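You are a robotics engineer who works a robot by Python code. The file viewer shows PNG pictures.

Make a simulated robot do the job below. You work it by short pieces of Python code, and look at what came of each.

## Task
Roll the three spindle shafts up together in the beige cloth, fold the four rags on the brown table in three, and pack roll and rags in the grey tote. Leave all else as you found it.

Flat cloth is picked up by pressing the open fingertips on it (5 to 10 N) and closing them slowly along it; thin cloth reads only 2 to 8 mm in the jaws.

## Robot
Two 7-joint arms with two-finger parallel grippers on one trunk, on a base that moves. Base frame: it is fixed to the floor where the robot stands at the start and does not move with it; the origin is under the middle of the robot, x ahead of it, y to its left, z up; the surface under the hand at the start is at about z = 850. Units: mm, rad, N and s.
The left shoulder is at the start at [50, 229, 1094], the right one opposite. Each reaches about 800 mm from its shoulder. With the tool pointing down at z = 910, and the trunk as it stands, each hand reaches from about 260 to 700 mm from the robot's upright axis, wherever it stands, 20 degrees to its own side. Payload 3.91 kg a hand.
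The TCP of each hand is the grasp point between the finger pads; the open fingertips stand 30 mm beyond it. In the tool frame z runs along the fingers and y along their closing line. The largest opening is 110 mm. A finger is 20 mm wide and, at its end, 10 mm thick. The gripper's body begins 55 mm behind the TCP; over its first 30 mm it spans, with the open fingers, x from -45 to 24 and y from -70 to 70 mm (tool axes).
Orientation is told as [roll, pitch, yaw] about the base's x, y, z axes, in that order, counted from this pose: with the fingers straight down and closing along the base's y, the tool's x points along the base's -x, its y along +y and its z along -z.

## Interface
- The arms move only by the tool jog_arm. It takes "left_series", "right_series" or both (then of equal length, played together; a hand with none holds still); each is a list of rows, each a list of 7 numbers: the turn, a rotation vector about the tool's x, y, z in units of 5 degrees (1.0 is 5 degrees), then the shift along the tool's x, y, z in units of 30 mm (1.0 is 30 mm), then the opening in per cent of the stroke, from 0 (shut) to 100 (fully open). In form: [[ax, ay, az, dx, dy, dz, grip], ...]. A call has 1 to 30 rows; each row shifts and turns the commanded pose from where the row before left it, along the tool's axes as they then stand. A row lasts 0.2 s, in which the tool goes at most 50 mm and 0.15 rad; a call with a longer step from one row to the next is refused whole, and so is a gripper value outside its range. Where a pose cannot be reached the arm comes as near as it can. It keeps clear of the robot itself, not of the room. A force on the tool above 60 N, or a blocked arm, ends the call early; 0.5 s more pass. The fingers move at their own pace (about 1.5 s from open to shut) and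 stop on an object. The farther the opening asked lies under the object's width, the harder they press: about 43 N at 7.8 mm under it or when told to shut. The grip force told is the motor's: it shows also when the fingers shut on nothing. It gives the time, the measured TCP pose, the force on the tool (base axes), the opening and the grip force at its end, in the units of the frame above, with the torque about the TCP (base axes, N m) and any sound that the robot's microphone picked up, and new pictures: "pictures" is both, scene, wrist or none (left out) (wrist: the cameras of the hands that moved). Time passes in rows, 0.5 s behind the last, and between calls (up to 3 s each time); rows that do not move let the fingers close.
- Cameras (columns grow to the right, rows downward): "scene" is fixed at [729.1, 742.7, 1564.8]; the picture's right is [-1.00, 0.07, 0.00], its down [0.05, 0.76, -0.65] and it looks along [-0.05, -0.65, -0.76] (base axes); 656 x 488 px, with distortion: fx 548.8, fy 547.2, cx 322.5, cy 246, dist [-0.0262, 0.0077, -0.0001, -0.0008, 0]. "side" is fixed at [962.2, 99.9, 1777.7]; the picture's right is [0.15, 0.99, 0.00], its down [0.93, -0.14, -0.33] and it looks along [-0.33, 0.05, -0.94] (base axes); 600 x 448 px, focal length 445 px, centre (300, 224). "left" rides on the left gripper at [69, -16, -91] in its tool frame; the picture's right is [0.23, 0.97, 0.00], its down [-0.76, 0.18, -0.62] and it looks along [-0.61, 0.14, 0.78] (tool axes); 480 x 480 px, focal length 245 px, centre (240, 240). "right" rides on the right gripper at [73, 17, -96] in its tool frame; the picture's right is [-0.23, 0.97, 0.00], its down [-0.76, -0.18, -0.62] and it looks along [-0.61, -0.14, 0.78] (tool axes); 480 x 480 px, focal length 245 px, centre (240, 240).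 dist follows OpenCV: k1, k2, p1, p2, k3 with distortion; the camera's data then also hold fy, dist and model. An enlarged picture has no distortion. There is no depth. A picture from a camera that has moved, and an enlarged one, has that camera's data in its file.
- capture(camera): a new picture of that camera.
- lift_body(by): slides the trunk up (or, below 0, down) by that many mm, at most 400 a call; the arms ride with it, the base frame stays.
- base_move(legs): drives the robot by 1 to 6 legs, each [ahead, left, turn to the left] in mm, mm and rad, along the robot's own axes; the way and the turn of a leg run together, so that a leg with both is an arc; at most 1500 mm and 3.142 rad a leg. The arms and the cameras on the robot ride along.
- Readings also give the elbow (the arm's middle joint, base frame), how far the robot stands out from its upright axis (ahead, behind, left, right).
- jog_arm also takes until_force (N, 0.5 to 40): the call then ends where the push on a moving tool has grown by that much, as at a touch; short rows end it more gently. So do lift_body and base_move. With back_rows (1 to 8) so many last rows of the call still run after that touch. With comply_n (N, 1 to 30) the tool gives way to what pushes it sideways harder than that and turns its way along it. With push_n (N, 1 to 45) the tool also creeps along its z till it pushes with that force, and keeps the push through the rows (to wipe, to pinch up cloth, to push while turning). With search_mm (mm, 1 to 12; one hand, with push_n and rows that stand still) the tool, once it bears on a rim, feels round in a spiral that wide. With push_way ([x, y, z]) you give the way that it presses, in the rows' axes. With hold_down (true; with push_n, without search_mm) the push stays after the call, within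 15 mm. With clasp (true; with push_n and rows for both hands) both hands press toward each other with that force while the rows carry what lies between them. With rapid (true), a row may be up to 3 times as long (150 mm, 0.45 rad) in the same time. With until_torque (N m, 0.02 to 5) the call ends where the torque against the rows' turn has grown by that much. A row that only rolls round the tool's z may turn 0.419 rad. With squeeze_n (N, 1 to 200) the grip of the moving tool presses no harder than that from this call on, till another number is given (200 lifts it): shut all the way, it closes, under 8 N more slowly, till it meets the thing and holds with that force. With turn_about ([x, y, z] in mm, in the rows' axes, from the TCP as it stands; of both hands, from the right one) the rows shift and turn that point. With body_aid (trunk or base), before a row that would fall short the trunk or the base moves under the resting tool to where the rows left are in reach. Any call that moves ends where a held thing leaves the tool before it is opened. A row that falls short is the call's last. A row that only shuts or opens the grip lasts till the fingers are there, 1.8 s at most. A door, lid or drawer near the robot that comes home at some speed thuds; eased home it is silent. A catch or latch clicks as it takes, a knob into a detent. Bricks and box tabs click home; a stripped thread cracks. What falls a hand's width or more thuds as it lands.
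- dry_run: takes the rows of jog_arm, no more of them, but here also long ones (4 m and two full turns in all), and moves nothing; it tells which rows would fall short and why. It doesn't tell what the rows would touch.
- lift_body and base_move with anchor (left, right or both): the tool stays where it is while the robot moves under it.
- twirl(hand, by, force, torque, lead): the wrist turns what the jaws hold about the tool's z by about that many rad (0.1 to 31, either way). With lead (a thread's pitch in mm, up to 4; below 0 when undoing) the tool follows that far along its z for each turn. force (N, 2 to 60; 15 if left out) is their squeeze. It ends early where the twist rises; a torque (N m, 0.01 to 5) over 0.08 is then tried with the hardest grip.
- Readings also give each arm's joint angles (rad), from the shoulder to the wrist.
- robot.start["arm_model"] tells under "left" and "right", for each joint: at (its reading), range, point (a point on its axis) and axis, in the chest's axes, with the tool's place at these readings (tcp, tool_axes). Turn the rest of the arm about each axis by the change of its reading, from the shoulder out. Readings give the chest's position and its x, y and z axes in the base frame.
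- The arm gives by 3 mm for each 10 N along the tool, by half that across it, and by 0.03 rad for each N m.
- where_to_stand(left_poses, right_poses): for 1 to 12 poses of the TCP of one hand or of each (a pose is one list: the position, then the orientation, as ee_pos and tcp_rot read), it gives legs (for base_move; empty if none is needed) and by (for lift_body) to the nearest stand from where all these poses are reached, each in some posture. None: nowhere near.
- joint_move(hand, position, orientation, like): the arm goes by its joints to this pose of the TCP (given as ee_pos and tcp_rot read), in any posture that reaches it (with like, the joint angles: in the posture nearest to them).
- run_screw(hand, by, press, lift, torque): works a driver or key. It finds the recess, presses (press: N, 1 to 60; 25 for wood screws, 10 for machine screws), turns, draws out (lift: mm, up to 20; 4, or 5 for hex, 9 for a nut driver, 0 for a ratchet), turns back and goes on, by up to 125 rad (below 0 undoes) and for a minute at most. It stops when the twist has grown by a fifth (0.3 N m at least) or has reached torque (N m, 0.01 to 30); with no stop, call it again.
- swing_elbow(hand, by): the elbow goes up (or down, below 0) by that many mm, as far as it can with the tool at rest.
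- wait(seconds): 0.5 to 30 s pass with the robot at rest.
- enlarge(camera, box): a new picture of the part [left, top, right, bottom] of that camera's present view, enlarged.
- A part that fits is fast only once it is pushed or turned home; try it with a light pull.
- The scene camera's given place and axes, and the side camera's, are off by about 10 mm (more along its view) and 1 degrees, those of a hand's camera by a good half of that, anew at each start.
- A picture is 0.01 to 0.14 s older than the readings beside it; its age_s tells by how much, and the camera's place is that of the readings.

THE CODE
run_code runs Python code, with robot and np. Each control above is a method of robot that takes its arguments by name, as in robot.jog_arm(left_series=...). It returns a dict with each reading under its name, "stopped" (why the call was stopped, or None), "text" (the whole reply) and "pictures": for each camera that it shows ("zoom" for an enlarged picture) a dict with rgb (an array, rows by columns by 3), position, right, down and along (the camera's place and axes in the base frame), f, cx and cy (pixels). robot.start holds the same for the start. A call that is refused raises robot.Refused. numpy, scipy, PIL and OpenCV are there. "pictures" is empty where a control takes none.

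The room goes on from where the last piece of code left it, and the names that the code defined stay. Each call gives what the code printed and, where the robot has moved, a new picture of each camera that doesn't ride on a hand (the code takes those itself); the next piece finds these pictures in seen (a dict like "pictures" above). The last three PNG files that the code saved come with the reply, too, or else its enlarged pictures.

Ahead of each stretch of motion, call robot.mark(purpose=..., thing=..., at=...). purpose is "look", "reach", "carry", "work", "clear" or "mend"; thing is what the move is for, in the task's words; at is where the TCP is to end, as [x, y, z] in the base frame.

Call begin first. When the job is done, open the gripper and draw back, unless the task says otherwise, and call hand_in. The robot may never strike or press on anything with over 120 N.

Request:
begin()

```text
The code runs in /workdir/runs/start0.
t: 0.0
left_ee_pos: [397.4, 298.3, 1115.8]
left_tcp_rot: [0.0, 0.004, 0.0]
left_force: [0.0, 0.0, 0.0]
left_moment: [0.0, 0.0, 0.0]
left_opening: 109.9
left_finger_force: 0.0
left_joint angles: [-0.363, 2.293, 0.663, 1.789, 2.262, -1.588, 0.593]
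left_elbow: [141.0, 452.9, 1288.9]
right_ee_pos: [480.2, -19.9, 1015.7]
right_tcp_rot: [0.0, -0.003, 0.004]
right_force: [0.0, 0.0, 0.0]
right_moment: [0.0, 0.0, 0.0]
right_opening: 109.9
right_finger_force: 0.1
right_joint angles: [1.787, 0.25, -1.517, 1.41, -1.384, 1.709, -1.967]
right_elbow: [348.1, -286.1, 1161.0]
trunk travel left (down, up): [-314.0, 189.0]
robot x, y, heading: [-2.8, 0.0, 0.001]
stands out: [520.0, 300.0, 530.0, 340.0]
chest position: [0.0, -0.2, 1094.2]
chest axes: [[1.0, 0.0, 0.0], [0.0, 1.0, 0.0], [0.0, 0.0, 1.0]]
at 0 s; pictures: scene, side
```

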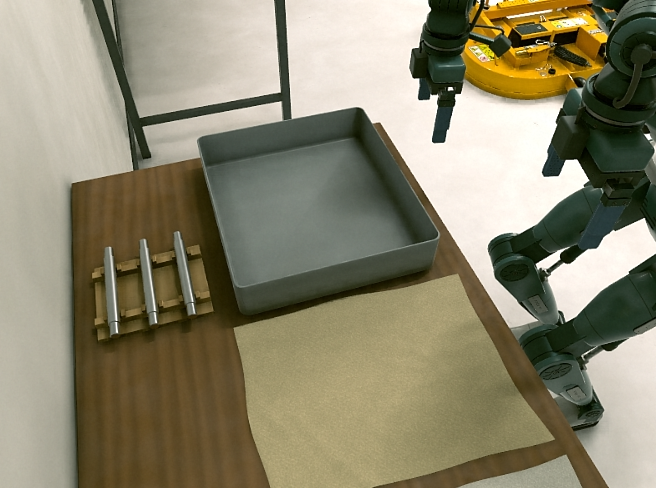

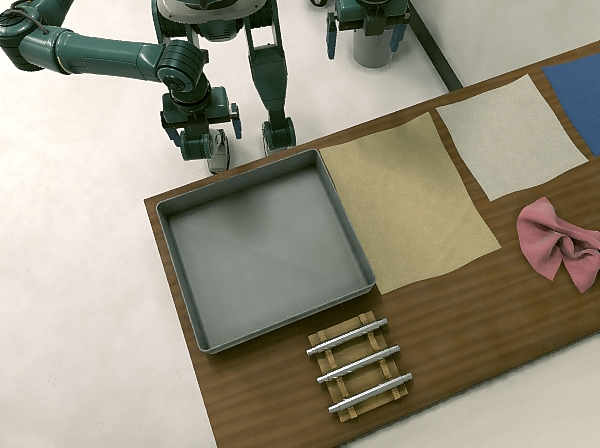

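```python
import numpy as np, cv2
from PIL import Image
print({k:v for k,v in robot.start.items() if k not in ('pictures',)})
P={}
for c in ['scene','side','left','right']:
    r=robot.capture(camera=c)
    p=r['pictures'][c]
    P[c]=p
    print(c,{k:v for k,v in p.items() if k!='rgb'})
    Image.fromarray(p['rgb']).resize((p['rgb'].shape[1]*2,p['rgb'].shape[0]*2),Image.LANCZOS).save(f'{c}0.png')
```

```text
{'stopped': None, 'text': 't: 0.0\nleft_ee_pos: [397.4, 298.3, 1115.8]\nleft_tcp_rot: [0.0, 0.004, 0.0]\nleft_force: [0.0, 0.0, 0.0]\nleft_moment: [0.0, 0.0, 0.0]\nleft_opening: 109.9\nleft_finger_force: 0.0\nleft_joint angles: [-0.363, 2.293, 0.663, 1.789, 2.262, -1.588, 0.593]\nleft_elbow: [141.0, 452.9, 1288.9]\nright_ee_pos: [480.2, -19.9, 1015.7]\nright_tcp_rot: [0.0, -0.003, 0.004]\nright_force: [0.0, 0.0, 0.0]\nright_moment: [0.0, 0.0, 0.0]\nright_opening: 109.9\nright_finger_force: 0.1\nright_joint angles: [1.787, 0.25, -1.517, 1.41, -1.384, 1.709, -1.967]\nright_elbow: [348.1, -286.1, 1161.0]\ntrunk travel left (down, up): [-314.0, 189.0]\nrobot x, y, heading: [-2.8, 0.0, 0.001]\nstands out: [520.0, 300.0, 530.0, 340.0]\nchest position: [0.0, -0.2, 1094.2]\nchest axes: [[1.0, 0.0, 0.0], [0.0, 1.0, 0.0], [0.0, 0.0, 1.0]]', 't': 0.0, 'left_ee_pos': [397.4, 298.3, 1115.8], 'left_tcp_rot': [0.0, 0.004, 0.0], 'left_force': [0.0, 0.0, 0.0], 'left_moment': [0.0, 0.0, 0.0], 'left_opening': 109.9, 'left_finger_force': 0.0, 'left_joint angles': [-0.363, 2.293, 0.663, 1.789, 2.262, -1.588, 0.593], 'left_elbow': [141.0, 452.9, 1288.9], 'right_ee_pos': [480.2, -19.9, 1015.7], 'right_tcp_rot': [0.0, -0.003, 0.004], 'right_force': [0.0, 0.0, 0.0], 'right_moment': [0.0, 0.0, 0.0], 'right_opening': 109.9, 'right_finger_force': 0.1, 'right_joint angles': [1.787, 0.25, -1.517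, 1.41, -1.384, 1.709, -1.967], 'right_elbow': [348.1, -286.1, 1161.0], 'trunk travel left (down, up)': [-314.0, 189.0], 'robot x, y, heading': [-2.8, 0.0, 0.001], 'stands out': [520.0, 300.0, 530.0, 340.0], 'chest position': [0.0, -0.2, 1094.2], 'chest axes': [[1.0, 0.0, 0.0], [0.0, 1.0, 0.0], [0.0, 0.0, 1.0]], 'arm_model': {'left': {'at': [-0.36373, 2.29354, 0.66323, 1.78914, 2.2623, -1.58738, 0.59394], 'range': [[-1.15192, 2.96706], [-0.40143, 2.56563], [-2.56563, 2.56563], [0.03491, 2.51327], [-2.86234, 2.86234], [-2.00713, 2.00713], [-3.00197, 3.00197]], 'point': [[50.0, 164.6, 0.0], [50.0, 229.0, 0.0], [71.9, 298.7, 57.5], [141.0, 453.4, 194.7], [229.0, 412.5, 208.7], [398.0, 298.2, 211.5], [397.8, 298.2, 156.5]], 'axis': [[0.0, -1.0, 0.0], [0.9346, 0.0, -0.3557], [-0.2353, -0.75, -0.6182], [0.3651, 0.5212, -0.7714], [-0.8284, 0.56, -0.0137], [-0.5601, -0.8284, 0.0017], [0.0034, -0.0002, 1.0]], 'slides': [False, False, False, False, False, False, False], 'tcp': [397.3, 298.3, 21.5], 'tool_axes': [[-1.0, 0.0005, 0.0034], [0.0005, 1.0, 0.0002], [-0.0034, 0.0002, -1.0]]}, 'right': {'at': [1.78634, 0.25011, -1.51599, 1.4097, -1.38352, 1.7085, -1.96716], 'range': [[-1.15192, 2.96706], [-0.40143, 2.56563], [-2.56563, 2.56563], [0.03491, 2.51327], [-2.86234, 2.86234], [-2.00713, 2.00713], [-3.00197, 3.00197]], 'point': [[50.0, -164.6, 0.0], [50.0, -229.0, 0.0], [138.0, -252.0, 19.3], [348.0, -286.4, 66.4], [402.3, -206.5, 83.4], [479.5, -19.8, 111.6], [479.7, -19.8, 56.6]], 'axis': [[0.0, -1.0, 0.0], [0.2139, 0.0, -0.9769], [0.9465, -0.2475, 0.2072], [-0.2268, -0.053, 0.9725], [0.3785, 0.9152, 0.1381], [-0.9239, 0.3826, -0.0032], [0.0034, -0.0004, -1.0]], 'slides': [False, False, False, False, False, False, False], 'tcp': [480.1, -19.9, -78.4], 'tool_axes': [[-1.0, -0.0038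, -0.0034], [-0.0038, 1.0, -0.0004], [0.0034, -0.0004, -1.0]]}}}
scene {'position': array([ 729.1,  742.7, 1564.8]), 'right': array([-0.9975,  0.071 ,  0.    ]), 'down': array([ 0.0538,  0.7559, -0.6525]), 'along': array([-0.0463, -0.6508, -0.7578]), 'f': 548.8, 'cx': 322.5, 'cy': 246.0, 'fy': 547.2, 'dist': array([-0.0262,  0.0077, -0.0001, -0.0008,  0.    ]), 'model': 'radial', 'age_s': 0.094}
side {'position': array([ 962.2,   99.9, 1777.7]), 'right': array([0.1481, 0.989 , 0.    ]), 'down': array([ 0.9327, -0.1396, -0.3326]), 'along': array([-0.3289,  0.0492, -0.9431]), 'f': 444.8, 'cx': 300.0, 'cy': 224.0, 'age_s': 0.055}
left {'position': array([ 328.6,  282.5, 1207.6]), 'right': array([-0.2279,  0.9737,  0.0027]), 'down': array([0.7635, 0.177 , 0.621 ]), 'along': array([ 0.6042,  0.1436, -0.7838]), 'f': 245.0, 'cx': 240.0, 'cy': 240.0, 'age_s': 0.018}
right {'position': array([ 407.2,   -2.9, 1111.2]), 'right': array([0.2225, 0.9749, 0.0022]), 'down': array([ 0.7603, -0.1749,  0.6256]), 'along': array([ 0.6102, -0.1375, -0.7802]), 'f': 245.0, 'cx': 240.0, 'cy': 240.0, 'age_s': 0.013}
at 0 s; pictures: side0.png, left0.png, right0.png
```

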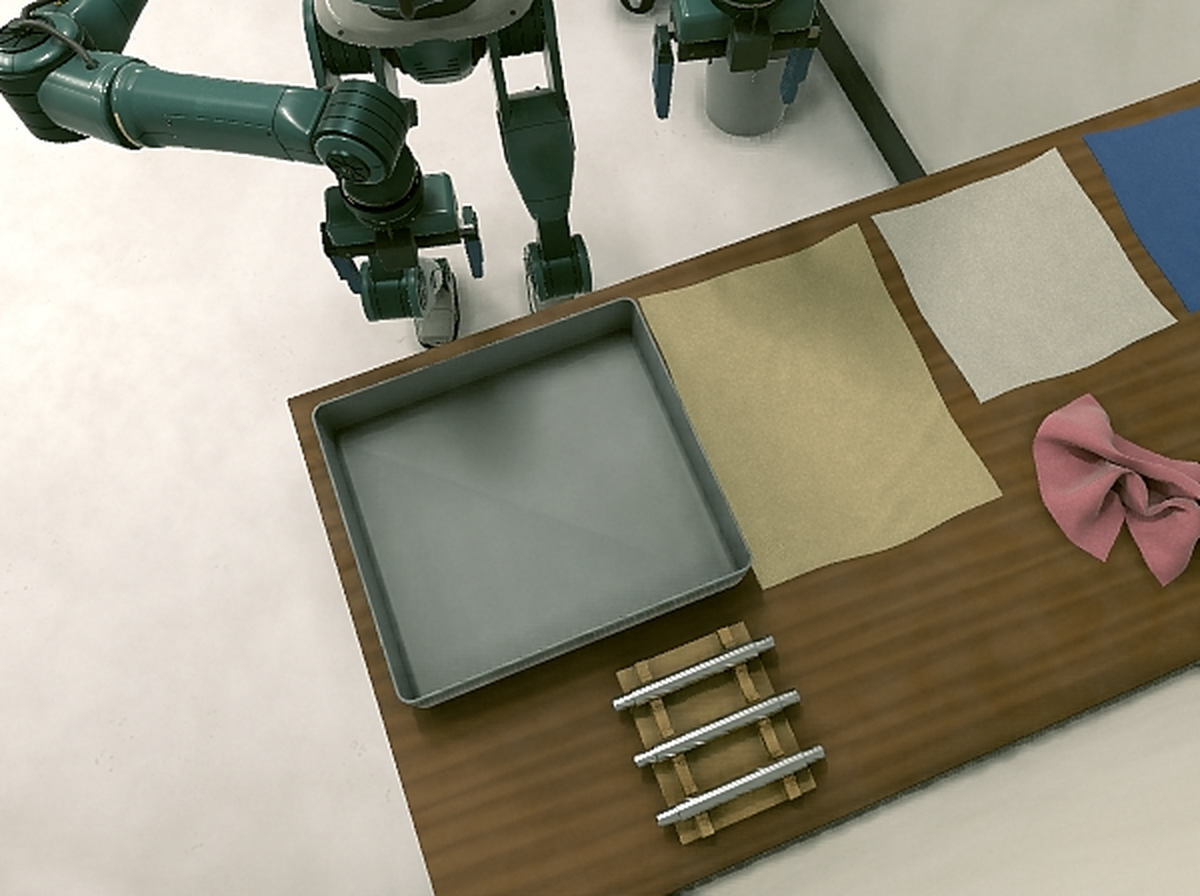

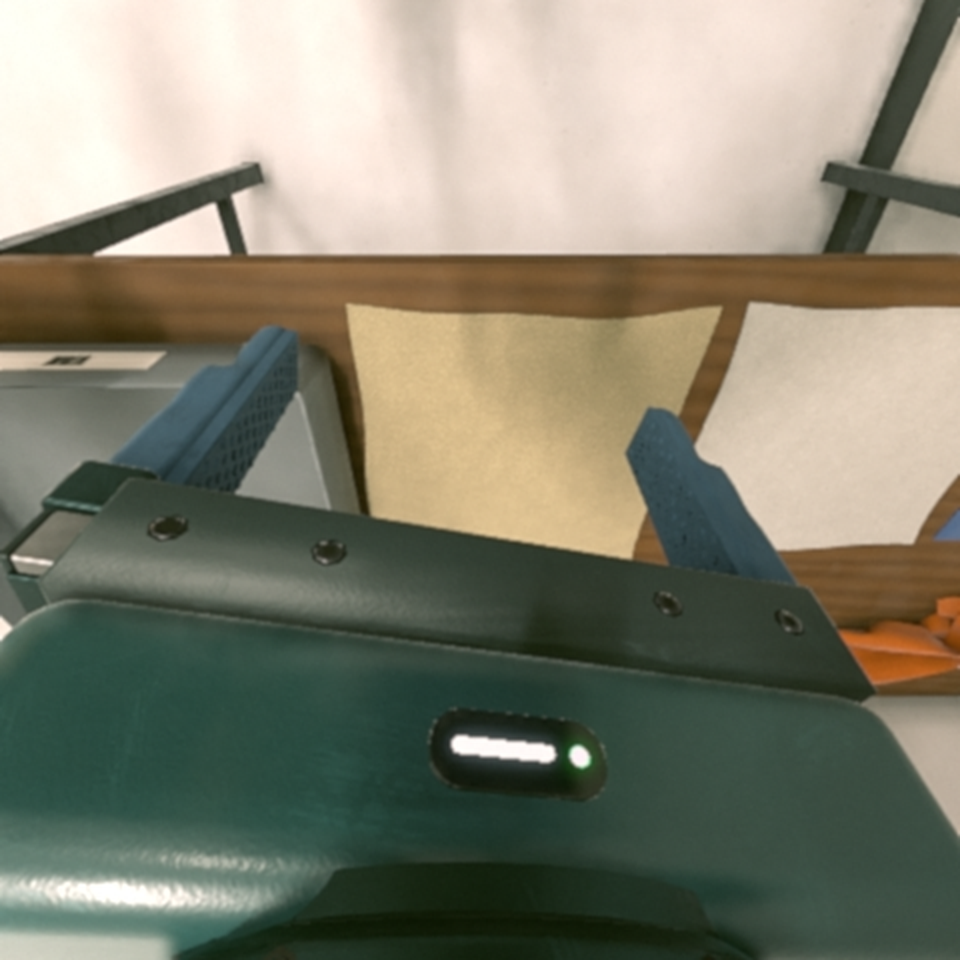

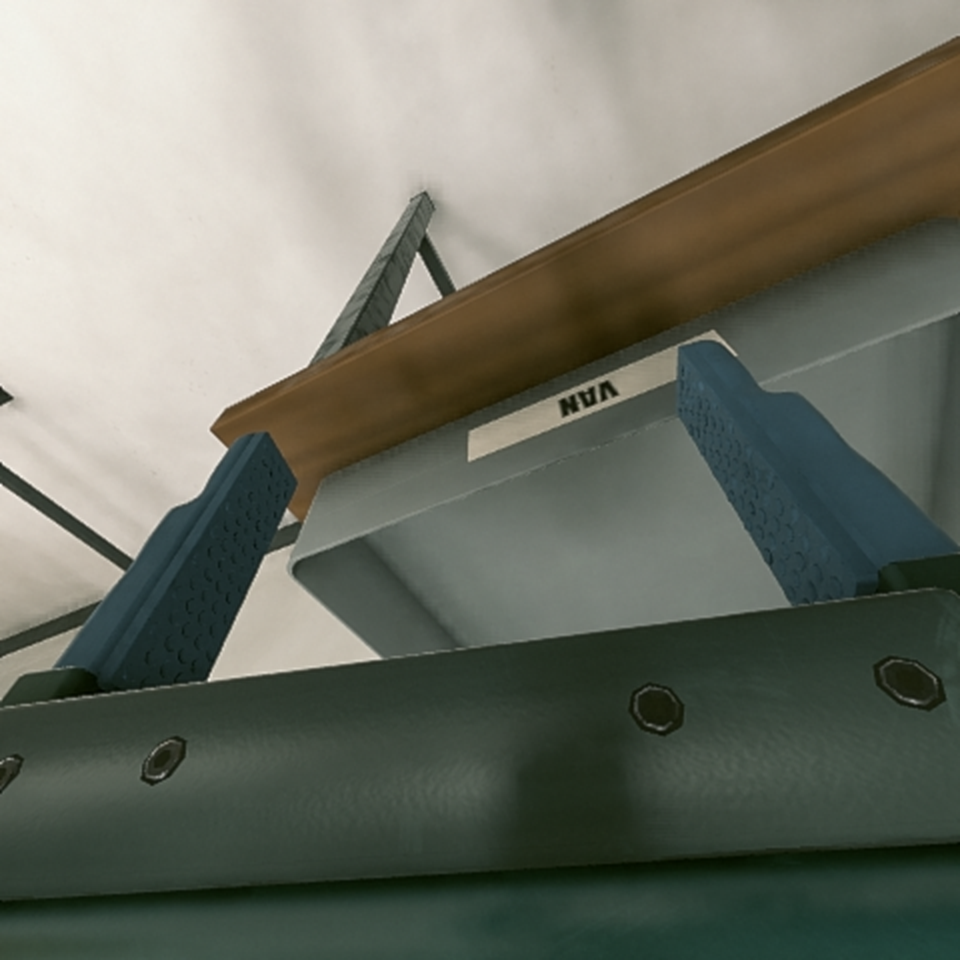

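```python
def proj(p,X):
    X=np.asarray(X,float); d=X-np.asarray(p['position'])
    z=d@np.asarray(p['along']); x=d@np.asarray(p['right'])/z; y=d@np.asarray(p['down'])/z
    if 'dist' in p:
        k1,k2,p1,p2,k3=p['dist']; r2=x*x+y*y
        f=1+k1*r2+k2*r2*r2+k3*r2**3
        x,y=x*f+2*p1*x*y+p2*(r2+2*x*x), y*f+p1*(r2+2*y*y)+2*p2*x*y
    u=p['cx']+p['f']*x; v=p['cy']+p.get('fy',p['f'])*y
    u=np.where(z>0,u,-1e4)
    return np.stack([u,v],-1)
def ray(p,u,v):
    x=(u-p['cx'])/p['f']; y=(v-p['cy'])/p.get('fy',p['f'])
    if 'dist' in p:
        pt=cv2.undistortPoints(np.array([[[x,y]]],float),np.eye(3),np.array(p['dist'],float)); x,y=pt[0,0]
    d=np.asarray(p['along'])+x*np.asarray(p['right'])+y*np.asarray(p['down'])
    return d/np.linalg.norm(d)
def unproj(p,u,v,z=850):
    d=ray(p,u,v); o=np.asarray(p['position']); return o+d*(z-o[2])/d[2]
def tri(obs):
    A=np.zeros((3,3));b=np.zeros(3)
    for p,u,v in obs:
        d=ray(p,u,v);M=np.eye(3)-np.outer(d,d);A+=M;b+=M@np.asarray(p['position'])
    X=np.linalg.solve(A,b)
    return X,[np.round(proj(p,X)-[u,v],1) for p,u,v in obs]
def top(p,x0,x1,y0,y1,z=850,s=1.0,grid=100):
    # up = +x, left = +y
    xs=np.arange(x1,x0,-1/s); ys=np.arange(y1,y0,-1/s)
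    Y,X=np.meshgrid(ys,xs)
    uv=proj(p,np.stack([X,Y,np.full_like(X,z)],-1)).astype(np.float32)
    im=cv2.remap(np.ascontiguousarray(p['rgb']),uv[...,0]-0.5,uv[...,1]-0.5,cv2.INTER_CUBIC)
    if grid:
        ov=im.copy()
        for x in np.arange(np.ceil(x0/grid)*grid,x1,grid):
            r=int((x1-x)*s); cv2.line(ov,(0,r),(im.shape[1],r),(0,255,255),1); cv2.putText(im,str(int(x)),(2,r-2),0,0.4,(255,0,0),1); cv2.putText(ov,str(int(x)),(2,r-2),0,0.4,(255,0,0),1)
        for y in np.arange(np.ceil(y0/grid)*grid,y1,grid):
            c=int((y1-y)*s); cv2.line(ov,(c,0),(c,im.shape[0]),(0,255,255),1); cv2.putText(im,str(int(y)),(c+2,12),0,0.4,(255,0,0),1); cv2.putText(ov,str(int(y)),(c+2,12),0,0.4,(255,0,0),1)
        im=cv2.addWeighted(im,0.7,ov,0.3,0)
    return im
def save(im,n): Image.fromarray(im).save(n+'.png')
save(top(P['side'],100,1300,-400,1200,s=0.8),'t_side')
save(top(P['scene'],100,1300,-400,1200,s=0.8),'t_scene')
save(top(P['left'],100,1300,-400,1200,s=0.8),'t_left')
```

```text
at 0 s; pictures: t_side.png, t_scene.png, t_left.png
```

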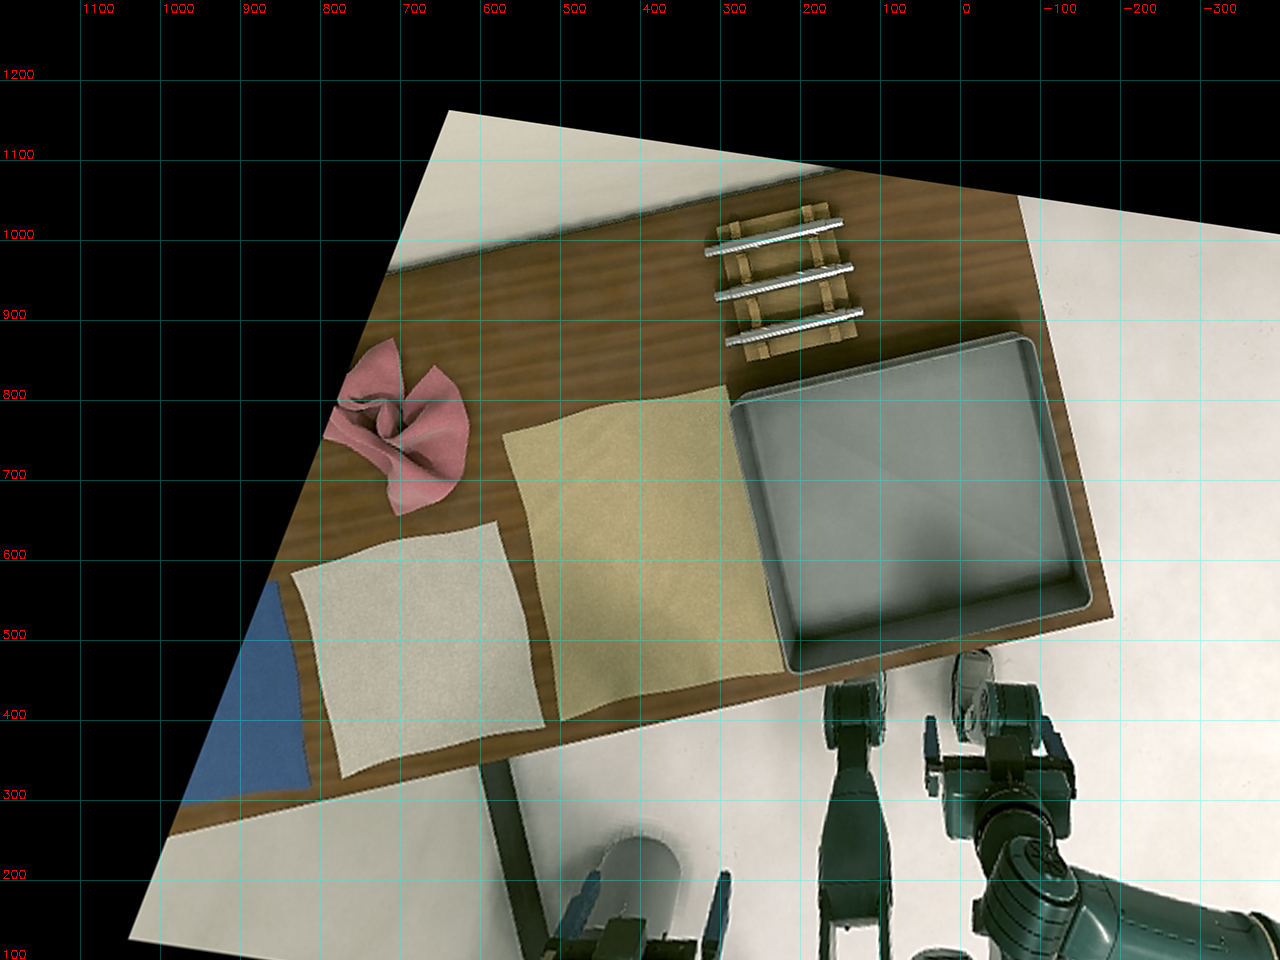

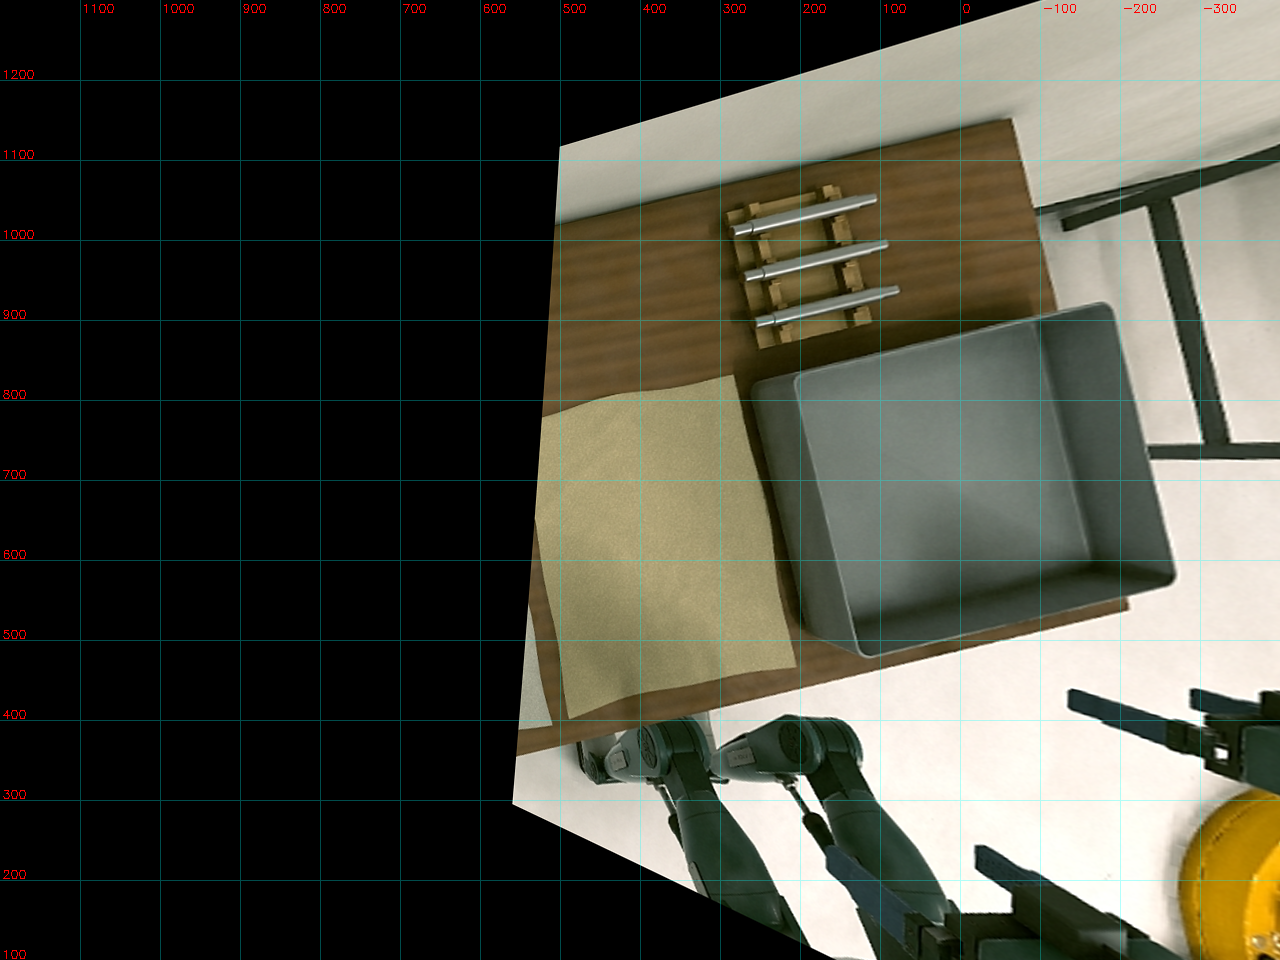

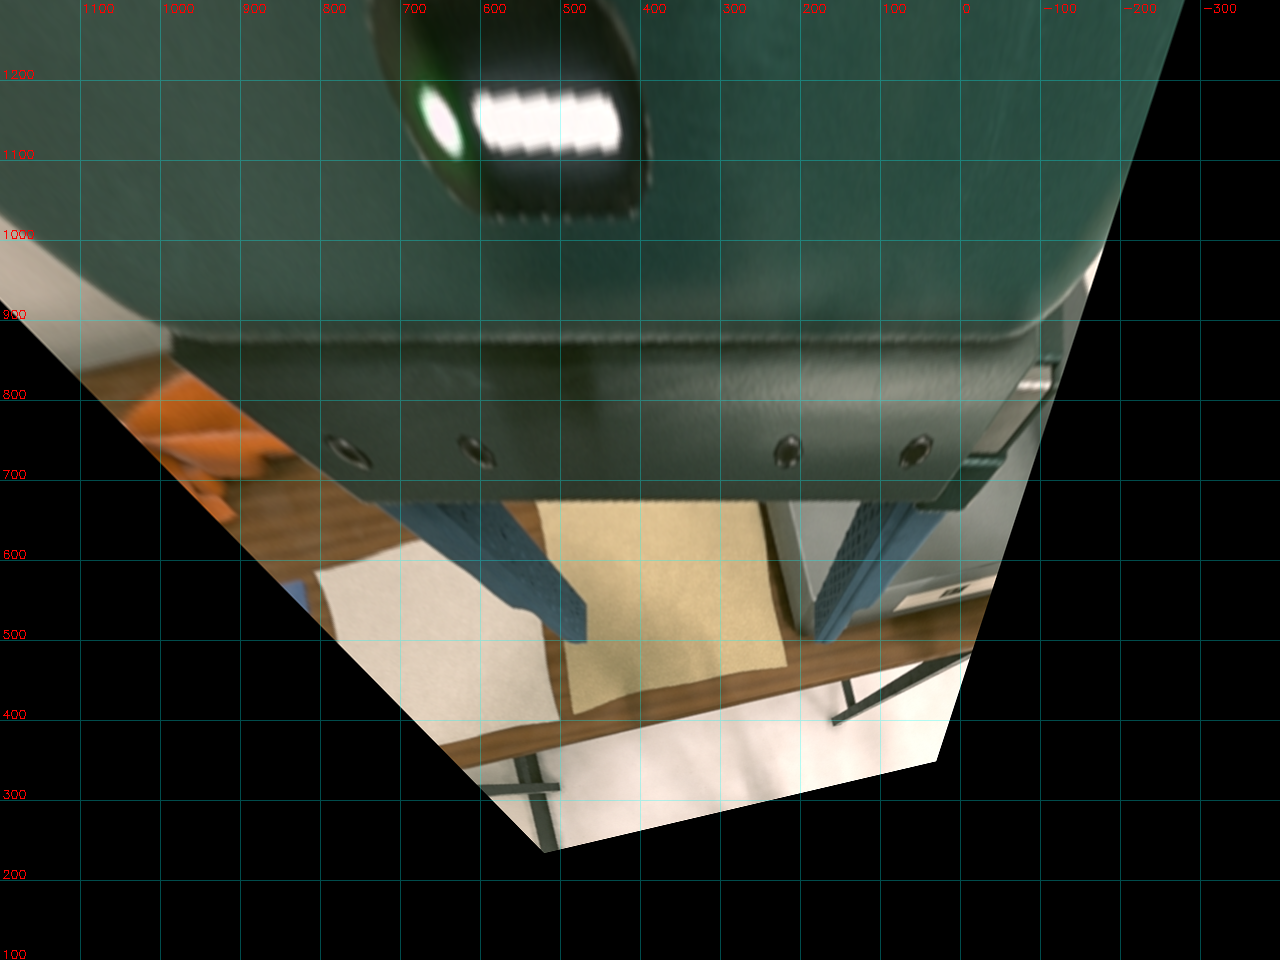

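```python
Z={}
def zoom(cam,box,name):
    r=robot.enlarge(camera=cam,box=box); p=r['pictures']['zoom']; Z[name]=p; save(p['rgb'],name); print(name,p['rgb'].shape,p['f'],p['cx'],p['cy']); return p
zoom('side',[290,295,430,435],'z1')
zoom('scene',[80,215,230,365],'z2')
zoom('side',[480,170,600,310],'z3')
for (u,v) in [(820,0),(920,175),(890,180),(745,130)]:
    print(unproj(P['side'],u/2,v/2,0))
for (u,v) in [(825,250),(925,0),(825,175),(260,175)]:
    print(unproj(P['left'],u/2,v/2,0))
```

```text
z1 (448, 600, 3) 1423.4 108.0 -227.2
z2 (489, 656, 3) 1773.7 871.1 100.9
z3 (448, 600, 3) 1423.4 -360.0 172.8
[-784.27347646  934.38828295    0.        ]
[-2.25396243e+02  1.04641174e+03 -2.27373675e-13]
[-222.23964991  972.3174315     0.        ]
[-414.23721844  661.33847846    0.        ]
[ 424.63551788 1121.86913856    0.        ]
[  23.85830084 1025.03583654    0.        ]
[ 296.044279   1025.58775927    0.        ]
[ 566.99887503 -133.66752575    0.        ]
at 0 s; pictures: z1.png, z2.png, z3.png
```

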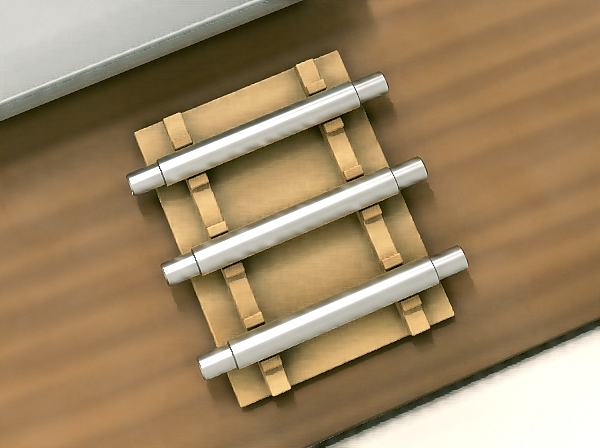

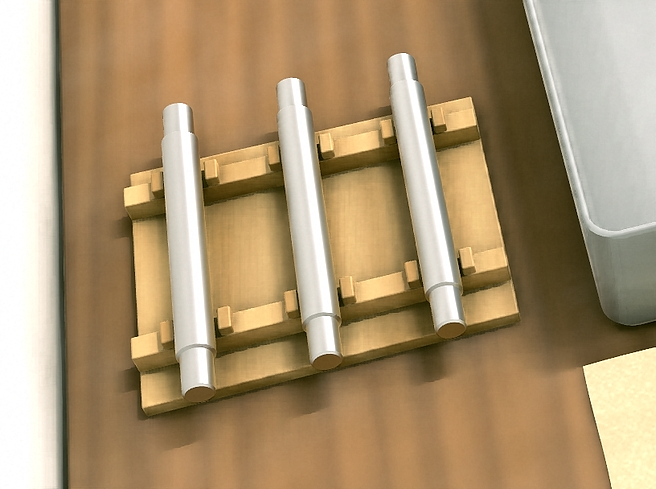

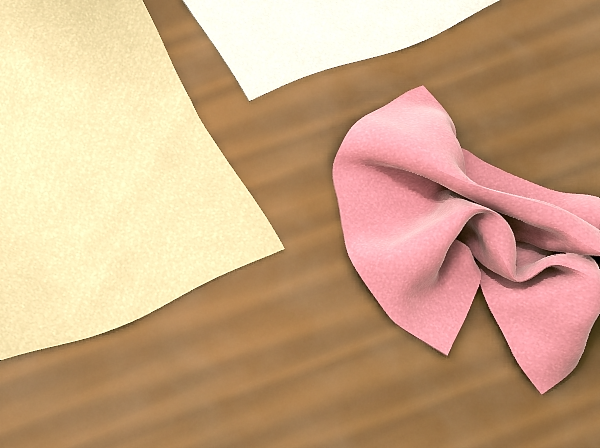

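```python
zoom('side',[100,0,380,200],'z4')
zoom('scene',[400,130,656,450],'z5')
zoom('side',[380,0,600,200],'z6')
```

```text
z4 (448, 600, 3) 953.2 428.6 480.0
z5 (489, 656, 3) 826.0 141.4 176.8
z6 (448, 600, 3) 996.4 -72.0 501.8
at 0 s; pictures: z4.png, z5.png, z6.png
```

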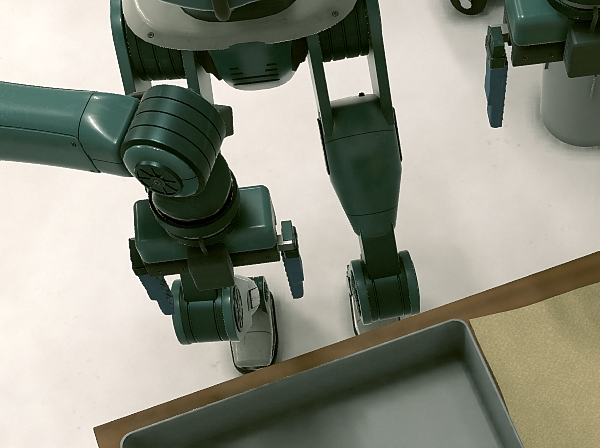

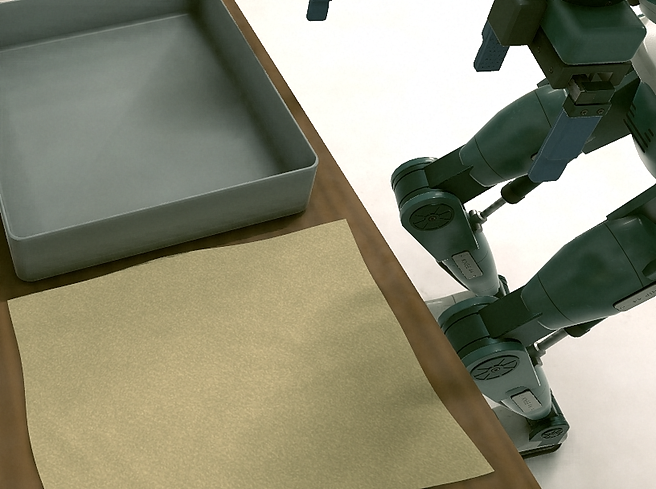

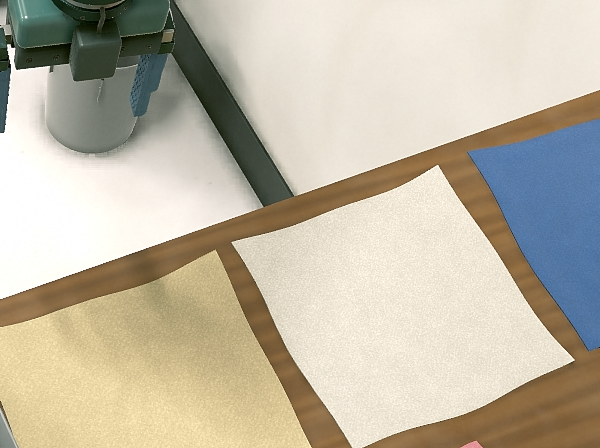

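```python
TH=np.radians(13.1)
Rt=np.array([[np.cos(TH),-np.sin(TH),0],[np.sin(TH),np.cos(TH),0],[0,0,1]])
def T(X): return np.asarray(X,float)@Rt   # base->table
def B(U): return np.asarray(U,float)@Rt.T # table->base
np.set_printoptions(precision=1,suppress=True,linewidth=150)
print('Lknee',tri([(Z['z4'],385,285),(Z['z5'],485,335)]))
print('Rknee',tri([(Z['z4'],205,310),(Z['z5'],425,190)]))
print('pelvis',tri([(Z['z4'],265,72),(Z['z5'],640,125)]))
S,C=P['side'],P['scene']
pts={'tableNR':((144.5,199.5),(380,123)),'beigeNR':((320,149),(457.5,274)),'beigeNL':((429.5,112),(555,440)),'beigeFR':((382,294.5),(234,327)),'whiteNR':((436,108),(566,455))}
for k,(a,b) in pts.items():
    X,e=tri([(S,*a),(C,*b)]); print(k,T(X),e,T(unproj(S,*a)),T(unproj(C,*b)))
pts={'toteNR':((157,205),(361,108)),'toteNL':((317,149.5),(439,237)),'toteFL':((375,285),(237,288)),'toteFR':((204,352),(198,138))}
for k,(a,b) in pts.items():
    X,e=tri([(S,*a),(C,*b)]); print(k,T(X),e)
sh={'1L':((385,84),(451,329)),'1R':((131,184),(400,60)),'2L':((424,170),(327,361)),'2R':((166,273),(289,85)),'3L':((464,258),(200,394)),'3R':((202,367),(176,110))}
for k,(a,b) in sh.items():
    X,e=tri([(Z['z1'],*a),(Z['z2'],*b)]); print(k,T(X),e)
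rk={'NL':((338,50),(520,319)),'FL':((453,315),(143,412))}
for k,(a,b) in rk.items():
    X,e=tri([(Z['z1'],*a),(Z['z2'],*b)]); print(k,T(X),e)
```

```text
Lknee (array([168.4, 148.5, 462.4]), [array([-0.4, -1.3]), array([-1.3,  0.7])])
Rknee (array([ 175.8, -134.3,  467.7]), [array([-0.2, -0.4]), array([-0.3,  0.2])])
pelvis (array([ 15.9,  23.6, 776.2]), [array([-0.5, -2.3]), array([-2.1,  1.2])])
tableNR [ 486.1 -300.3  871.6] [array([0.4, 1.1]), array([ 1. , -0.6])] [ 472.  -304.8  850. ] [ 476.8 -325.8  850. ]
beigeNR [510.9 107.  870.2] [array([0.2, 0.7]), array([ 0.9, -0.4])] [499.1 112.3 850. ] [502.   94.3 850. ]
beigeNL [510.6 389.8 864.8] [array([-0., -0.]), array([-0.1,  0.1])] [503.5 398.  850. ] [502.7 386.2 850. ]
beigeFR [870.3  97.7 867.9] [array([1. , 1.7]), array([ 2.5, -1. ])] [864.5 101.7 850. ] [874.1  86.5 850. ]
whiteNR [506.  410.6 862.5] [array([0. , 0.2]), array([ 0.4, -0.1])] [499.2 418.  850. ] [500. 408. 850.]
toteNR [ 544.7 -265.7  943.9] [array([0.4, 1. ]), array([ 1. , -0.6])]
toteNL [545.6  82.2 944.1] [array([0.1, 0.4]), array([ 0.5, -0.3])]
toteFL [854.6  77.4 932.7] [array([0.8, 1.5]), array([ 2.1, -0.8])]
toteFR [ 854.9 -262.9  946.4] [array([0.9, 2.2]), array([ 2.2, -0.8])]
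1L [924.1  78.  892.3] [array([3.7, 6.3]), array([ 9.1, -3.3])]
1R [923.2 -88.6 897.2] [array([4.6, 8.8]), array([10.9, -3.7])]
2L [979.1  78.3 891.7] [array([4.3, 6.8]), array([10.1, -3.4])]
2R [977.7 -88.1 897.1] [array([ 5.6, 10.2]), array([12.7, -3.9])]
3L [1033.5   78.7  891.2] [array([5.3, 7.9]), array([11.9, -3.8])]
3R [1032.5  -88.   896.6] [array([ 6.2, 10.9]), array([13.7, -3.8])]
NL [893.5  64.7 868.4] [array([4. , 7.1]), array([10. , -3.8])]
FL [1063.1   63.9  867.4] [array([6.5, 9.6]), array([14.4, -4.5])]
at 0 s; pictures: none, as the robot has not moved
```

```python
from scipy.spatial.transform import Rotation as Rot
from scipy.optimize import least_squares
R0=np.diag([-1.,1.,-1.])
def Rof(rpy): return Rot.from_euler('xyz',rpy).as_matrix()@R0
def pose(r,h): return np.array(r[h+'_ee_pos'],float),Rof(r[h+'_tcp_rot'])
st=robot.start
def tips(r,h):
    p,R=pose(r,h); o=r[h+'_opening']/2
    return np.array([p+R@np.array([x,y,30.]) for y in (-o,o) for x in (10,-10)])
for h in ('left','right'):
    print(h,'in own cam',proj(P[h],tips(st,h))*2)
    p,R=pose(st,h); print(' cam in tool',R.T@(P[h]['position']-p), np.round(R.T@P[h]['right'],4).tolist(),np.round(R.T@P[h]['along'],4).tolist())
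def draw(p,pts,sc=1,col=(255,0,0)):
    im=cv2.resize(np.ascontiguousarray(p['rgb']),None,fx=sc,fy=sc,interpolation=cv2.INTER_CUBIC)
    for q in proj(p,pts): 
        if abs(q[0])<5000 and abs(q[1])<5000: cv2.circle(im,(int(round(q[0]*sc)),int(round(q[1]*sc))),2,col,-1)
    return im
allt=np.vstack([tips(st,'left'),tips(st,'right')])
a=zoom('side',[150,90,260,175],'z7'); b=zoom('side',[315,0,425,85],'z8'); c=zoom('scene',[400,60,510,150],'z9'); d=zoom('scene',[520,130,656,260],'z10')
save(np.hstack([draw(a,allt),draw(b,allt)]),'f1'); save(np.hstack([draw(c,allt),draw(d,allt)]),'f2')
save(np.hstack([draw(P['left'],tips(st,'left'),2)[200:600],draw(P['right'],tips(st,'right'),2)[200:600]]),'f3')
for n in ['z7','z8','z9','z10']: print(n,proj(Z[n],allt).tolist())
```

```text
left in own cam [[277.3 332.4]
 [279.  399.7]
 [671.7 416.5]
 [641.9 470.2]]
 cam in tool [ 69.2 -15.8 -91.5] [0.2279, 0.9737, -0.0018] [-0.6073, 0.1436, 0.7814]
right in own cam [[291.4 420.4]
 [319.8 472. ]
 [669.4 340.3]
 [668.8 404.3]]
 cam in tool [ 72.6  17.3 -95.7] [-0.2264, 0.974, -0.0015] [-0.6073, -0.1399, 0.782]
z7 (448, 600, 3) 2344.5 800.7 706.3
z8 (448, 600, 3) 2344.5 -68.9 1180.6
z9 (489, 656, 3) 2939.9 -385.7 1005.3
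z10 (489, 656, 3) 2036.7 -612.7 436.1
z7 [[957.4151906978334, -194.71293526388047], [966.8713382866636, -149.6639780383091], [1254.7973499988284, -231.12485849330494], [1266.474729570116, -186.6426570450077], [160.7457545796634, 261.4849539836659], [163.97655387488794, 307.0514752937933], [445.87738319684695, 223.43312999788975], [451.1912135819164, 268.43761314084054]]
z8 [[87.81519069783334, 279.5870647361195], [97.27133828666348, 324.63602196169086], [385.19734999882826, 243.175141506695], [396.87472957011596, 287.65734295499226], [-708.8542454203366, 735.7849539836659], [-705.6234461251121, 781.3514752937933], [-423.7226168031531, 697.7331299978897], [-418.40878641808365, 742.7376131408405]]
z9 [[890.55136309056, 657.2063417571978], [808.6810638018694, 661.4965219151607], [1071.213275264355, 1004.1192560872146], [980.3161648549124, 1009.3709218624913], [212.17979457072926, 245.45658831084882], [153.08866471924551, 247.94997789742933], [285.6674621473181, 453.730729103769], [222.0179813586438, 456.6541006319427]]
z10 [[271.45971672728433, 194.94813982002276], [214.7417200058735, 197.92028510650292], [396.61843522939955, 435.2820058072826], [333.6468563420524, 438.92024781704686], [-198.5016335242001, -90.30330507408212], [-239.43870763165847, -88.5759379626196], [-147.59094521737387, 53.984576334448946], [-191.68594760599018, 56.009825761787056]]
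at 0 s; pictures: f1.png, f2.png, f3.png
```

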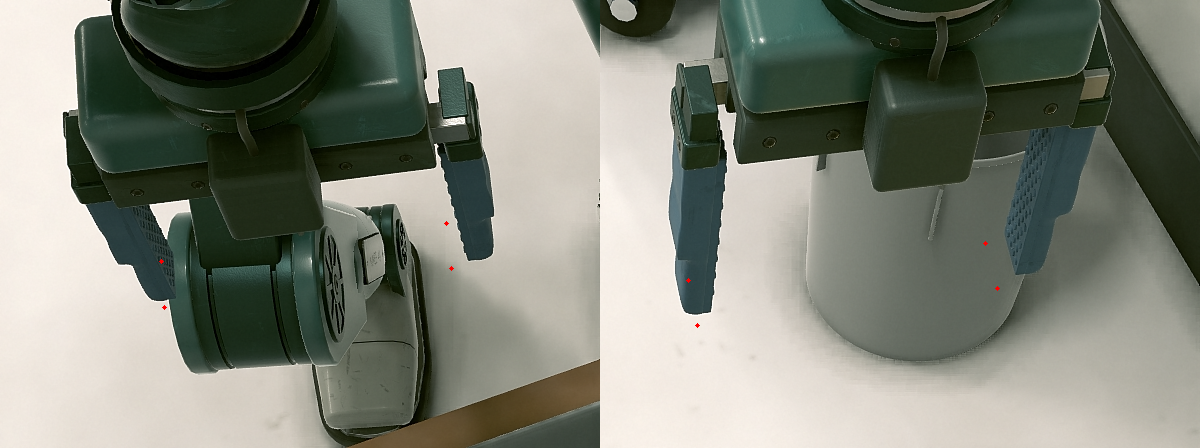

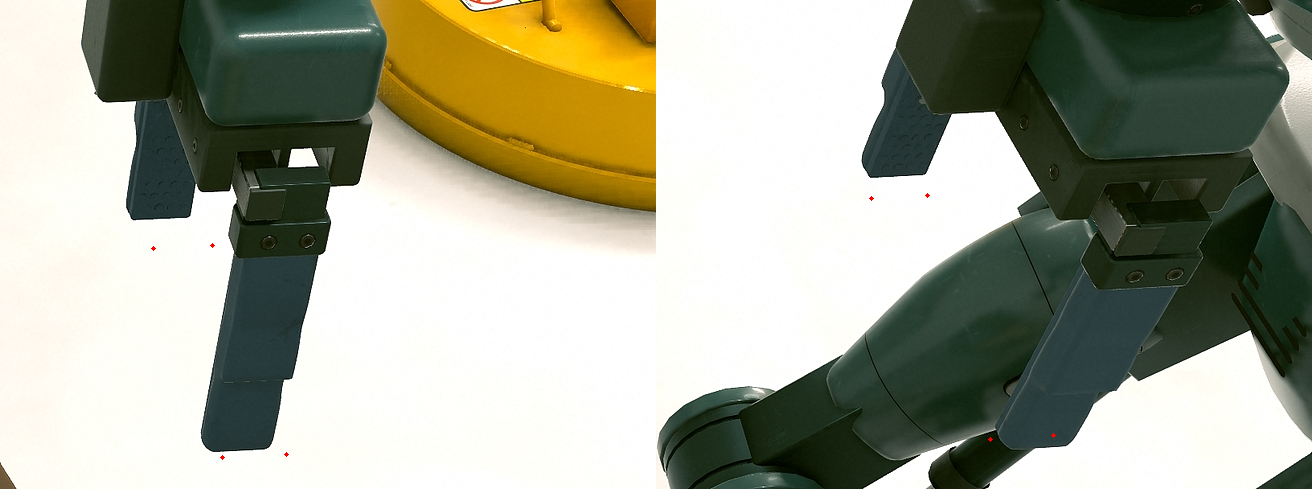

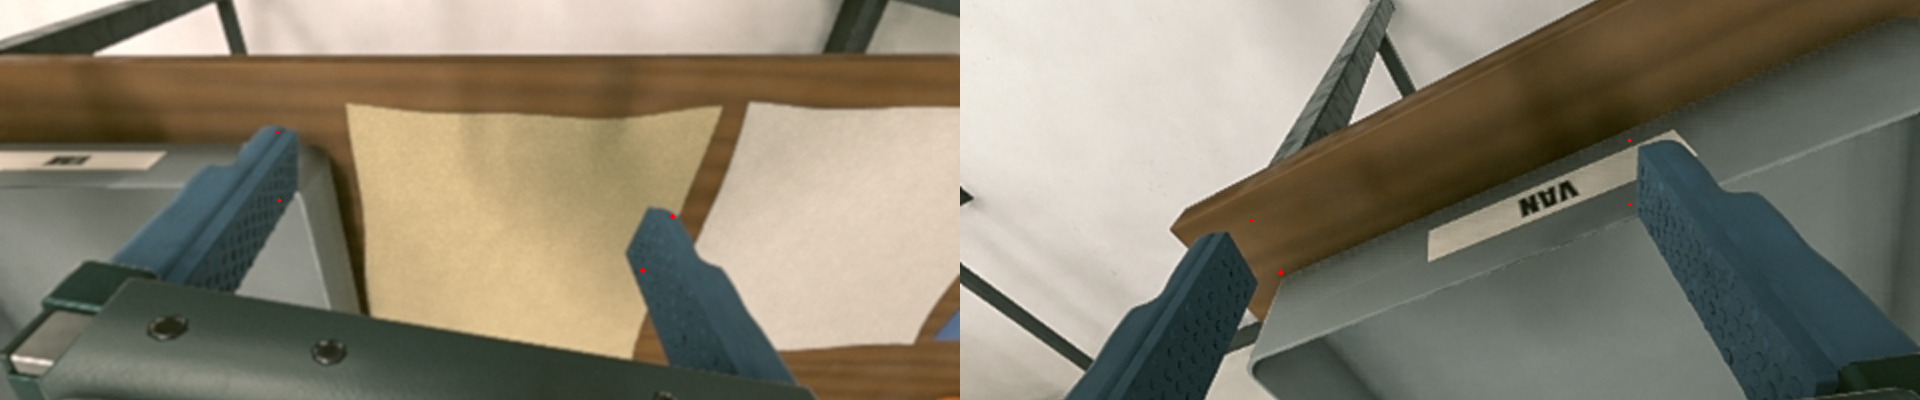

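```python
CAMS=['scene','side','left','right']
CORR={c:np.zeros(6) for c in CAMS}
def corr(p,cam,c=None,off=None):
    c=CORR[cam] if c is None else c
    A=np.stack([p['right'],p['down'],p['along']],1)
    U,_,Vt=np.linalg.svd(A); A=U@Vt
    q=dict(p); q['position']=np.asarray(p['position'])+A@c[:3]+(0 if off is None else off)
    A2=A@Rot.from_rotvec(c[3:]).as_matrix()
    q['right'],q['down'],q['along']=A2[:,0],A2[:,1],A2[:,2]
    return q
OBS=[]  # (pic,cam,posekey or None,u,v,pointname,sigma)
PT={}   # name-> dict(kind='free'/'plane'/'rob', init, dz, key)
def addpt(name,kind,init=None,dz=0,key=None): PT[name]=dict(kind=kind,init=None if init is None else np.array(init,float),dz=dz,key=key)
def ob(pic,cam,key,u,v,name,s=1.0): OBS.append((pic,cam,key,u,v,name,s))
def tp(r,h,x,y): 
    p,R=pose(r,h); return p+R@np.array([x,y,30.])
for h,k in (('left','L0'),('right','R0')):
    for nm,(x,y) in {'a':(10,-55),'b':(-10,-55),'c':(10,55),'d':(-10,55),'e':(9,64),'f':(-9,64)}.items(): addpt(k+nm,'rob',tp(st,h,x,y),key=k)
for nm,(u,v) in zip('abcd',[(298,333),(298,393),(649,407),(626,453)]): ob(P['left'],'left','L0',u/2,v/2,'L0'+nm,1.0)
for nm,(u,v) in zip('abcd',[(268,431),(298,484),(679,346),(678,414)]): ob(P['right'],'right','R0',u/2,v/2,'R0'+nm,1.0)
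for z,cam,l in [('z7','side',[('R0b',175,299),('R0d',467,262)]),('z8','side',[('L0b',111,312),('L0d',415,276),('L0c',403,232)]),
   ('z9','scene',[('R0a',191,217),('R0b',130,220),('R0e',271,449),('R0f',204,452)]),('z10','scene',[('L0a',267,174),('L0b',211,178),('L0e',412,445),('L0f',347,449)])]:
    for nm,u,v in l: ob(Z[z],cam,None,u,v,nm,3.0)
def feat(name,kind,l,dz=0):
    for pic,cam,key,u,v,s in l: ob(pic,cam,key,u,v,name,s)
    pic,cam,key,u,v,s=l[0]
    addpt(name,kind,unproj(pic,u,v,850+dz),dz)
L_,R_=P['left'],P['right']
feat('tableNR','plane',[(S,'side',None,144.3,199.7,.7),(C,'scene',None,380,123,.7),(R_,'right','R0',225/2,409/2,3.)])
feat('beigeNR','plane',[(Z['z4'],'side',None,469,319,2),(Z['z5'],'scene',None,345,219,1),(L_,'left','L0',346/2,303/2,.7)],2)
feat('beigeNL','plane',[(Z['z6'],'side',None,216,250,1),(Z['z5'],'scene',None,494,472,1),(L_,'left','L0',722/2,306/2,.7)],2)
feat('beigeFR','plane',[(S,'side',None,382,294.5,.7),(Z['z2'],'scene',None,583,367,1)],2)
feat('whiteNR','plane',[(Z['z6'],'side',None,232,242,1),(C,'scene',None,566,455,.7),(L_,'left','L0',749/2,301/2,.7)],2)
feat('whiteFL','plane',[(Z['z6'],'side',None,575,360,1),(L_,'left','L0',914/2,544/2,1)],2)
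for k,(a,b) in sh.items(): feat('sh'+k,'free',[(Z['z1'],'side',None,*a,2 if k[1]=='L' else 4),(Z['z2'],'scene',None,*b,2 if k[1]=='L' else 4)],35)
for k,(a,b) in rk.items(): feat('rk'+k,'free',[(Z['z1'],'side',None,*a,2),(Z['z2'],'scene',None,*b,2)],8)
for k,(a,b) in pts.items(): feat(k,'free',[(S,'side',None,*a,2),(C,'scene',None,*b,2)],85)
ZPRI=[850,10]
def BA(verbose=True):
    global ZT,OFF,EST
    keys=sorted({o[2] for o in OBS if o[2]}|{p['key'] for p in PT.values() if p['key']})
    fp=[n for n,p in PT.items() if p['kind']!='rob']
    x0=np.concatenate([np.zeros(24),[850],np.zeros(3*len(keys))]+[PT[n]['init'] for n in fp])
    def unpack(x):
        cc={c:np.r_[x[6*i:6*i+3],x[6*i+3:6*i+6]/1000] for i,c in enumerate(CAMS)}
        off={k:x[25+3*i:28+3*i] for i,k in enumerate(keys)}
        b=25+3*len(keys); X={n:x[b+3*i:b+3*i+3] for i,n in enumerate(fp)}
        for n,p in PT.items():
            if p['kind']=='rob': X[n]=p['init']+off[p['key']]
        return cc,x[24],off,X
    def res(x,det=False):
        cc,zt,off,X=unpack(x); r=[]; cache={}
        for pic,cam,key,u,v,n,s in OBS:
            if id(pic) not in cache: cache[id(pic)]=corr(pic,cam,cc[cam],off[key] if key else None)
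            e=proj(cache[id(pic)],X[n])-[u,v]; r+=list(e/s)
            if det and np.abs(e/s).max()>2: print('  big',cam,key,n,e)
        for i,c in enumerate(CAMS):
            k=1 if i<2 else .6
            r+=list(x[6*i:6*i+3]/(np.array([7,7,12])*k))+list(x[6*i+3:6*i+6]/(12*k))
        r.append((zt-ZPRI[0])/ZPRI[1])
        for k in keys: r+=list(off[k]/2.5)
        for n in fp:
            if PT[n]['kind']=='plane': r.append((X[n][2]-zt-PT[n]['dz'])/0.7)
        return np.array(r)
    s=least_squares(res,x0,loss='soft_l1',f_scale=2)
    cc,ZT,OFF,EST=unpack(s.x); CORR.update(cc); res(s.x,True)
    if verbose:
        print('cost',s.cost,'ZT',ZT)
        for c in CAMS: print(c,cc[c][:3],np.degrees(cc[c][3:]).round(2).tolist())
        print(OFF)
BA()
for n,p in PT.items():
    if p['kind']!='rob': print(n,T(EST[n]))
```

```text
big right R0 tableNR [-6.3  8.1]
cost 22.52802371175205 ZT 852.0145761945295
scene [ 4.7  1.7 21.3] [-0.11, 0.35, 0.13]
side [-2.9  1.2  8.2] [0.01, -0.14, -0.07]
left [  0.5   5.8 -16.4] [0.23, 0.03, 0.21]
right [ 2.6 -4.6 11.4] [-0.13, -0.14, -0.27]
{'L0': array([-0. , -0.6,  0.2]), 'R0': array([0.6, 1.3, 0.7])}
tableNR [ 473.7 -306.9  851.8]
beigeNR [500.6 101.9 854. ]
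beigeNL [503.4 384.6 854.1]
beigeFR [862.7  94.3 854.1]
whiteNR [500.3 405.3 853.8]
whiteFL [756.2 667.  854.2]
sh1L [915.5  74.5 880.6]
sh1R [914.4 -92.7 882.4]
sh2L [970.2  74.6 880.2]
sh2R [969.  -92.1 882.6]
sh3L [1024.5   74.9  879.8]
sh3R [1023.7  -92.2  882.4]
rkNL [885.1  61.3 856.3]
rkFL [1054.1   59.9  856. ]
toteNR [ 532.8 -272.3  924.4]
toteNL [537.3  79.3 931.2]
toteFL [846.   74.2 920.8]
toteFR [ 845.4 -269.1  927.9]
at 0 s; pictures: none, as the robot has not moved
```

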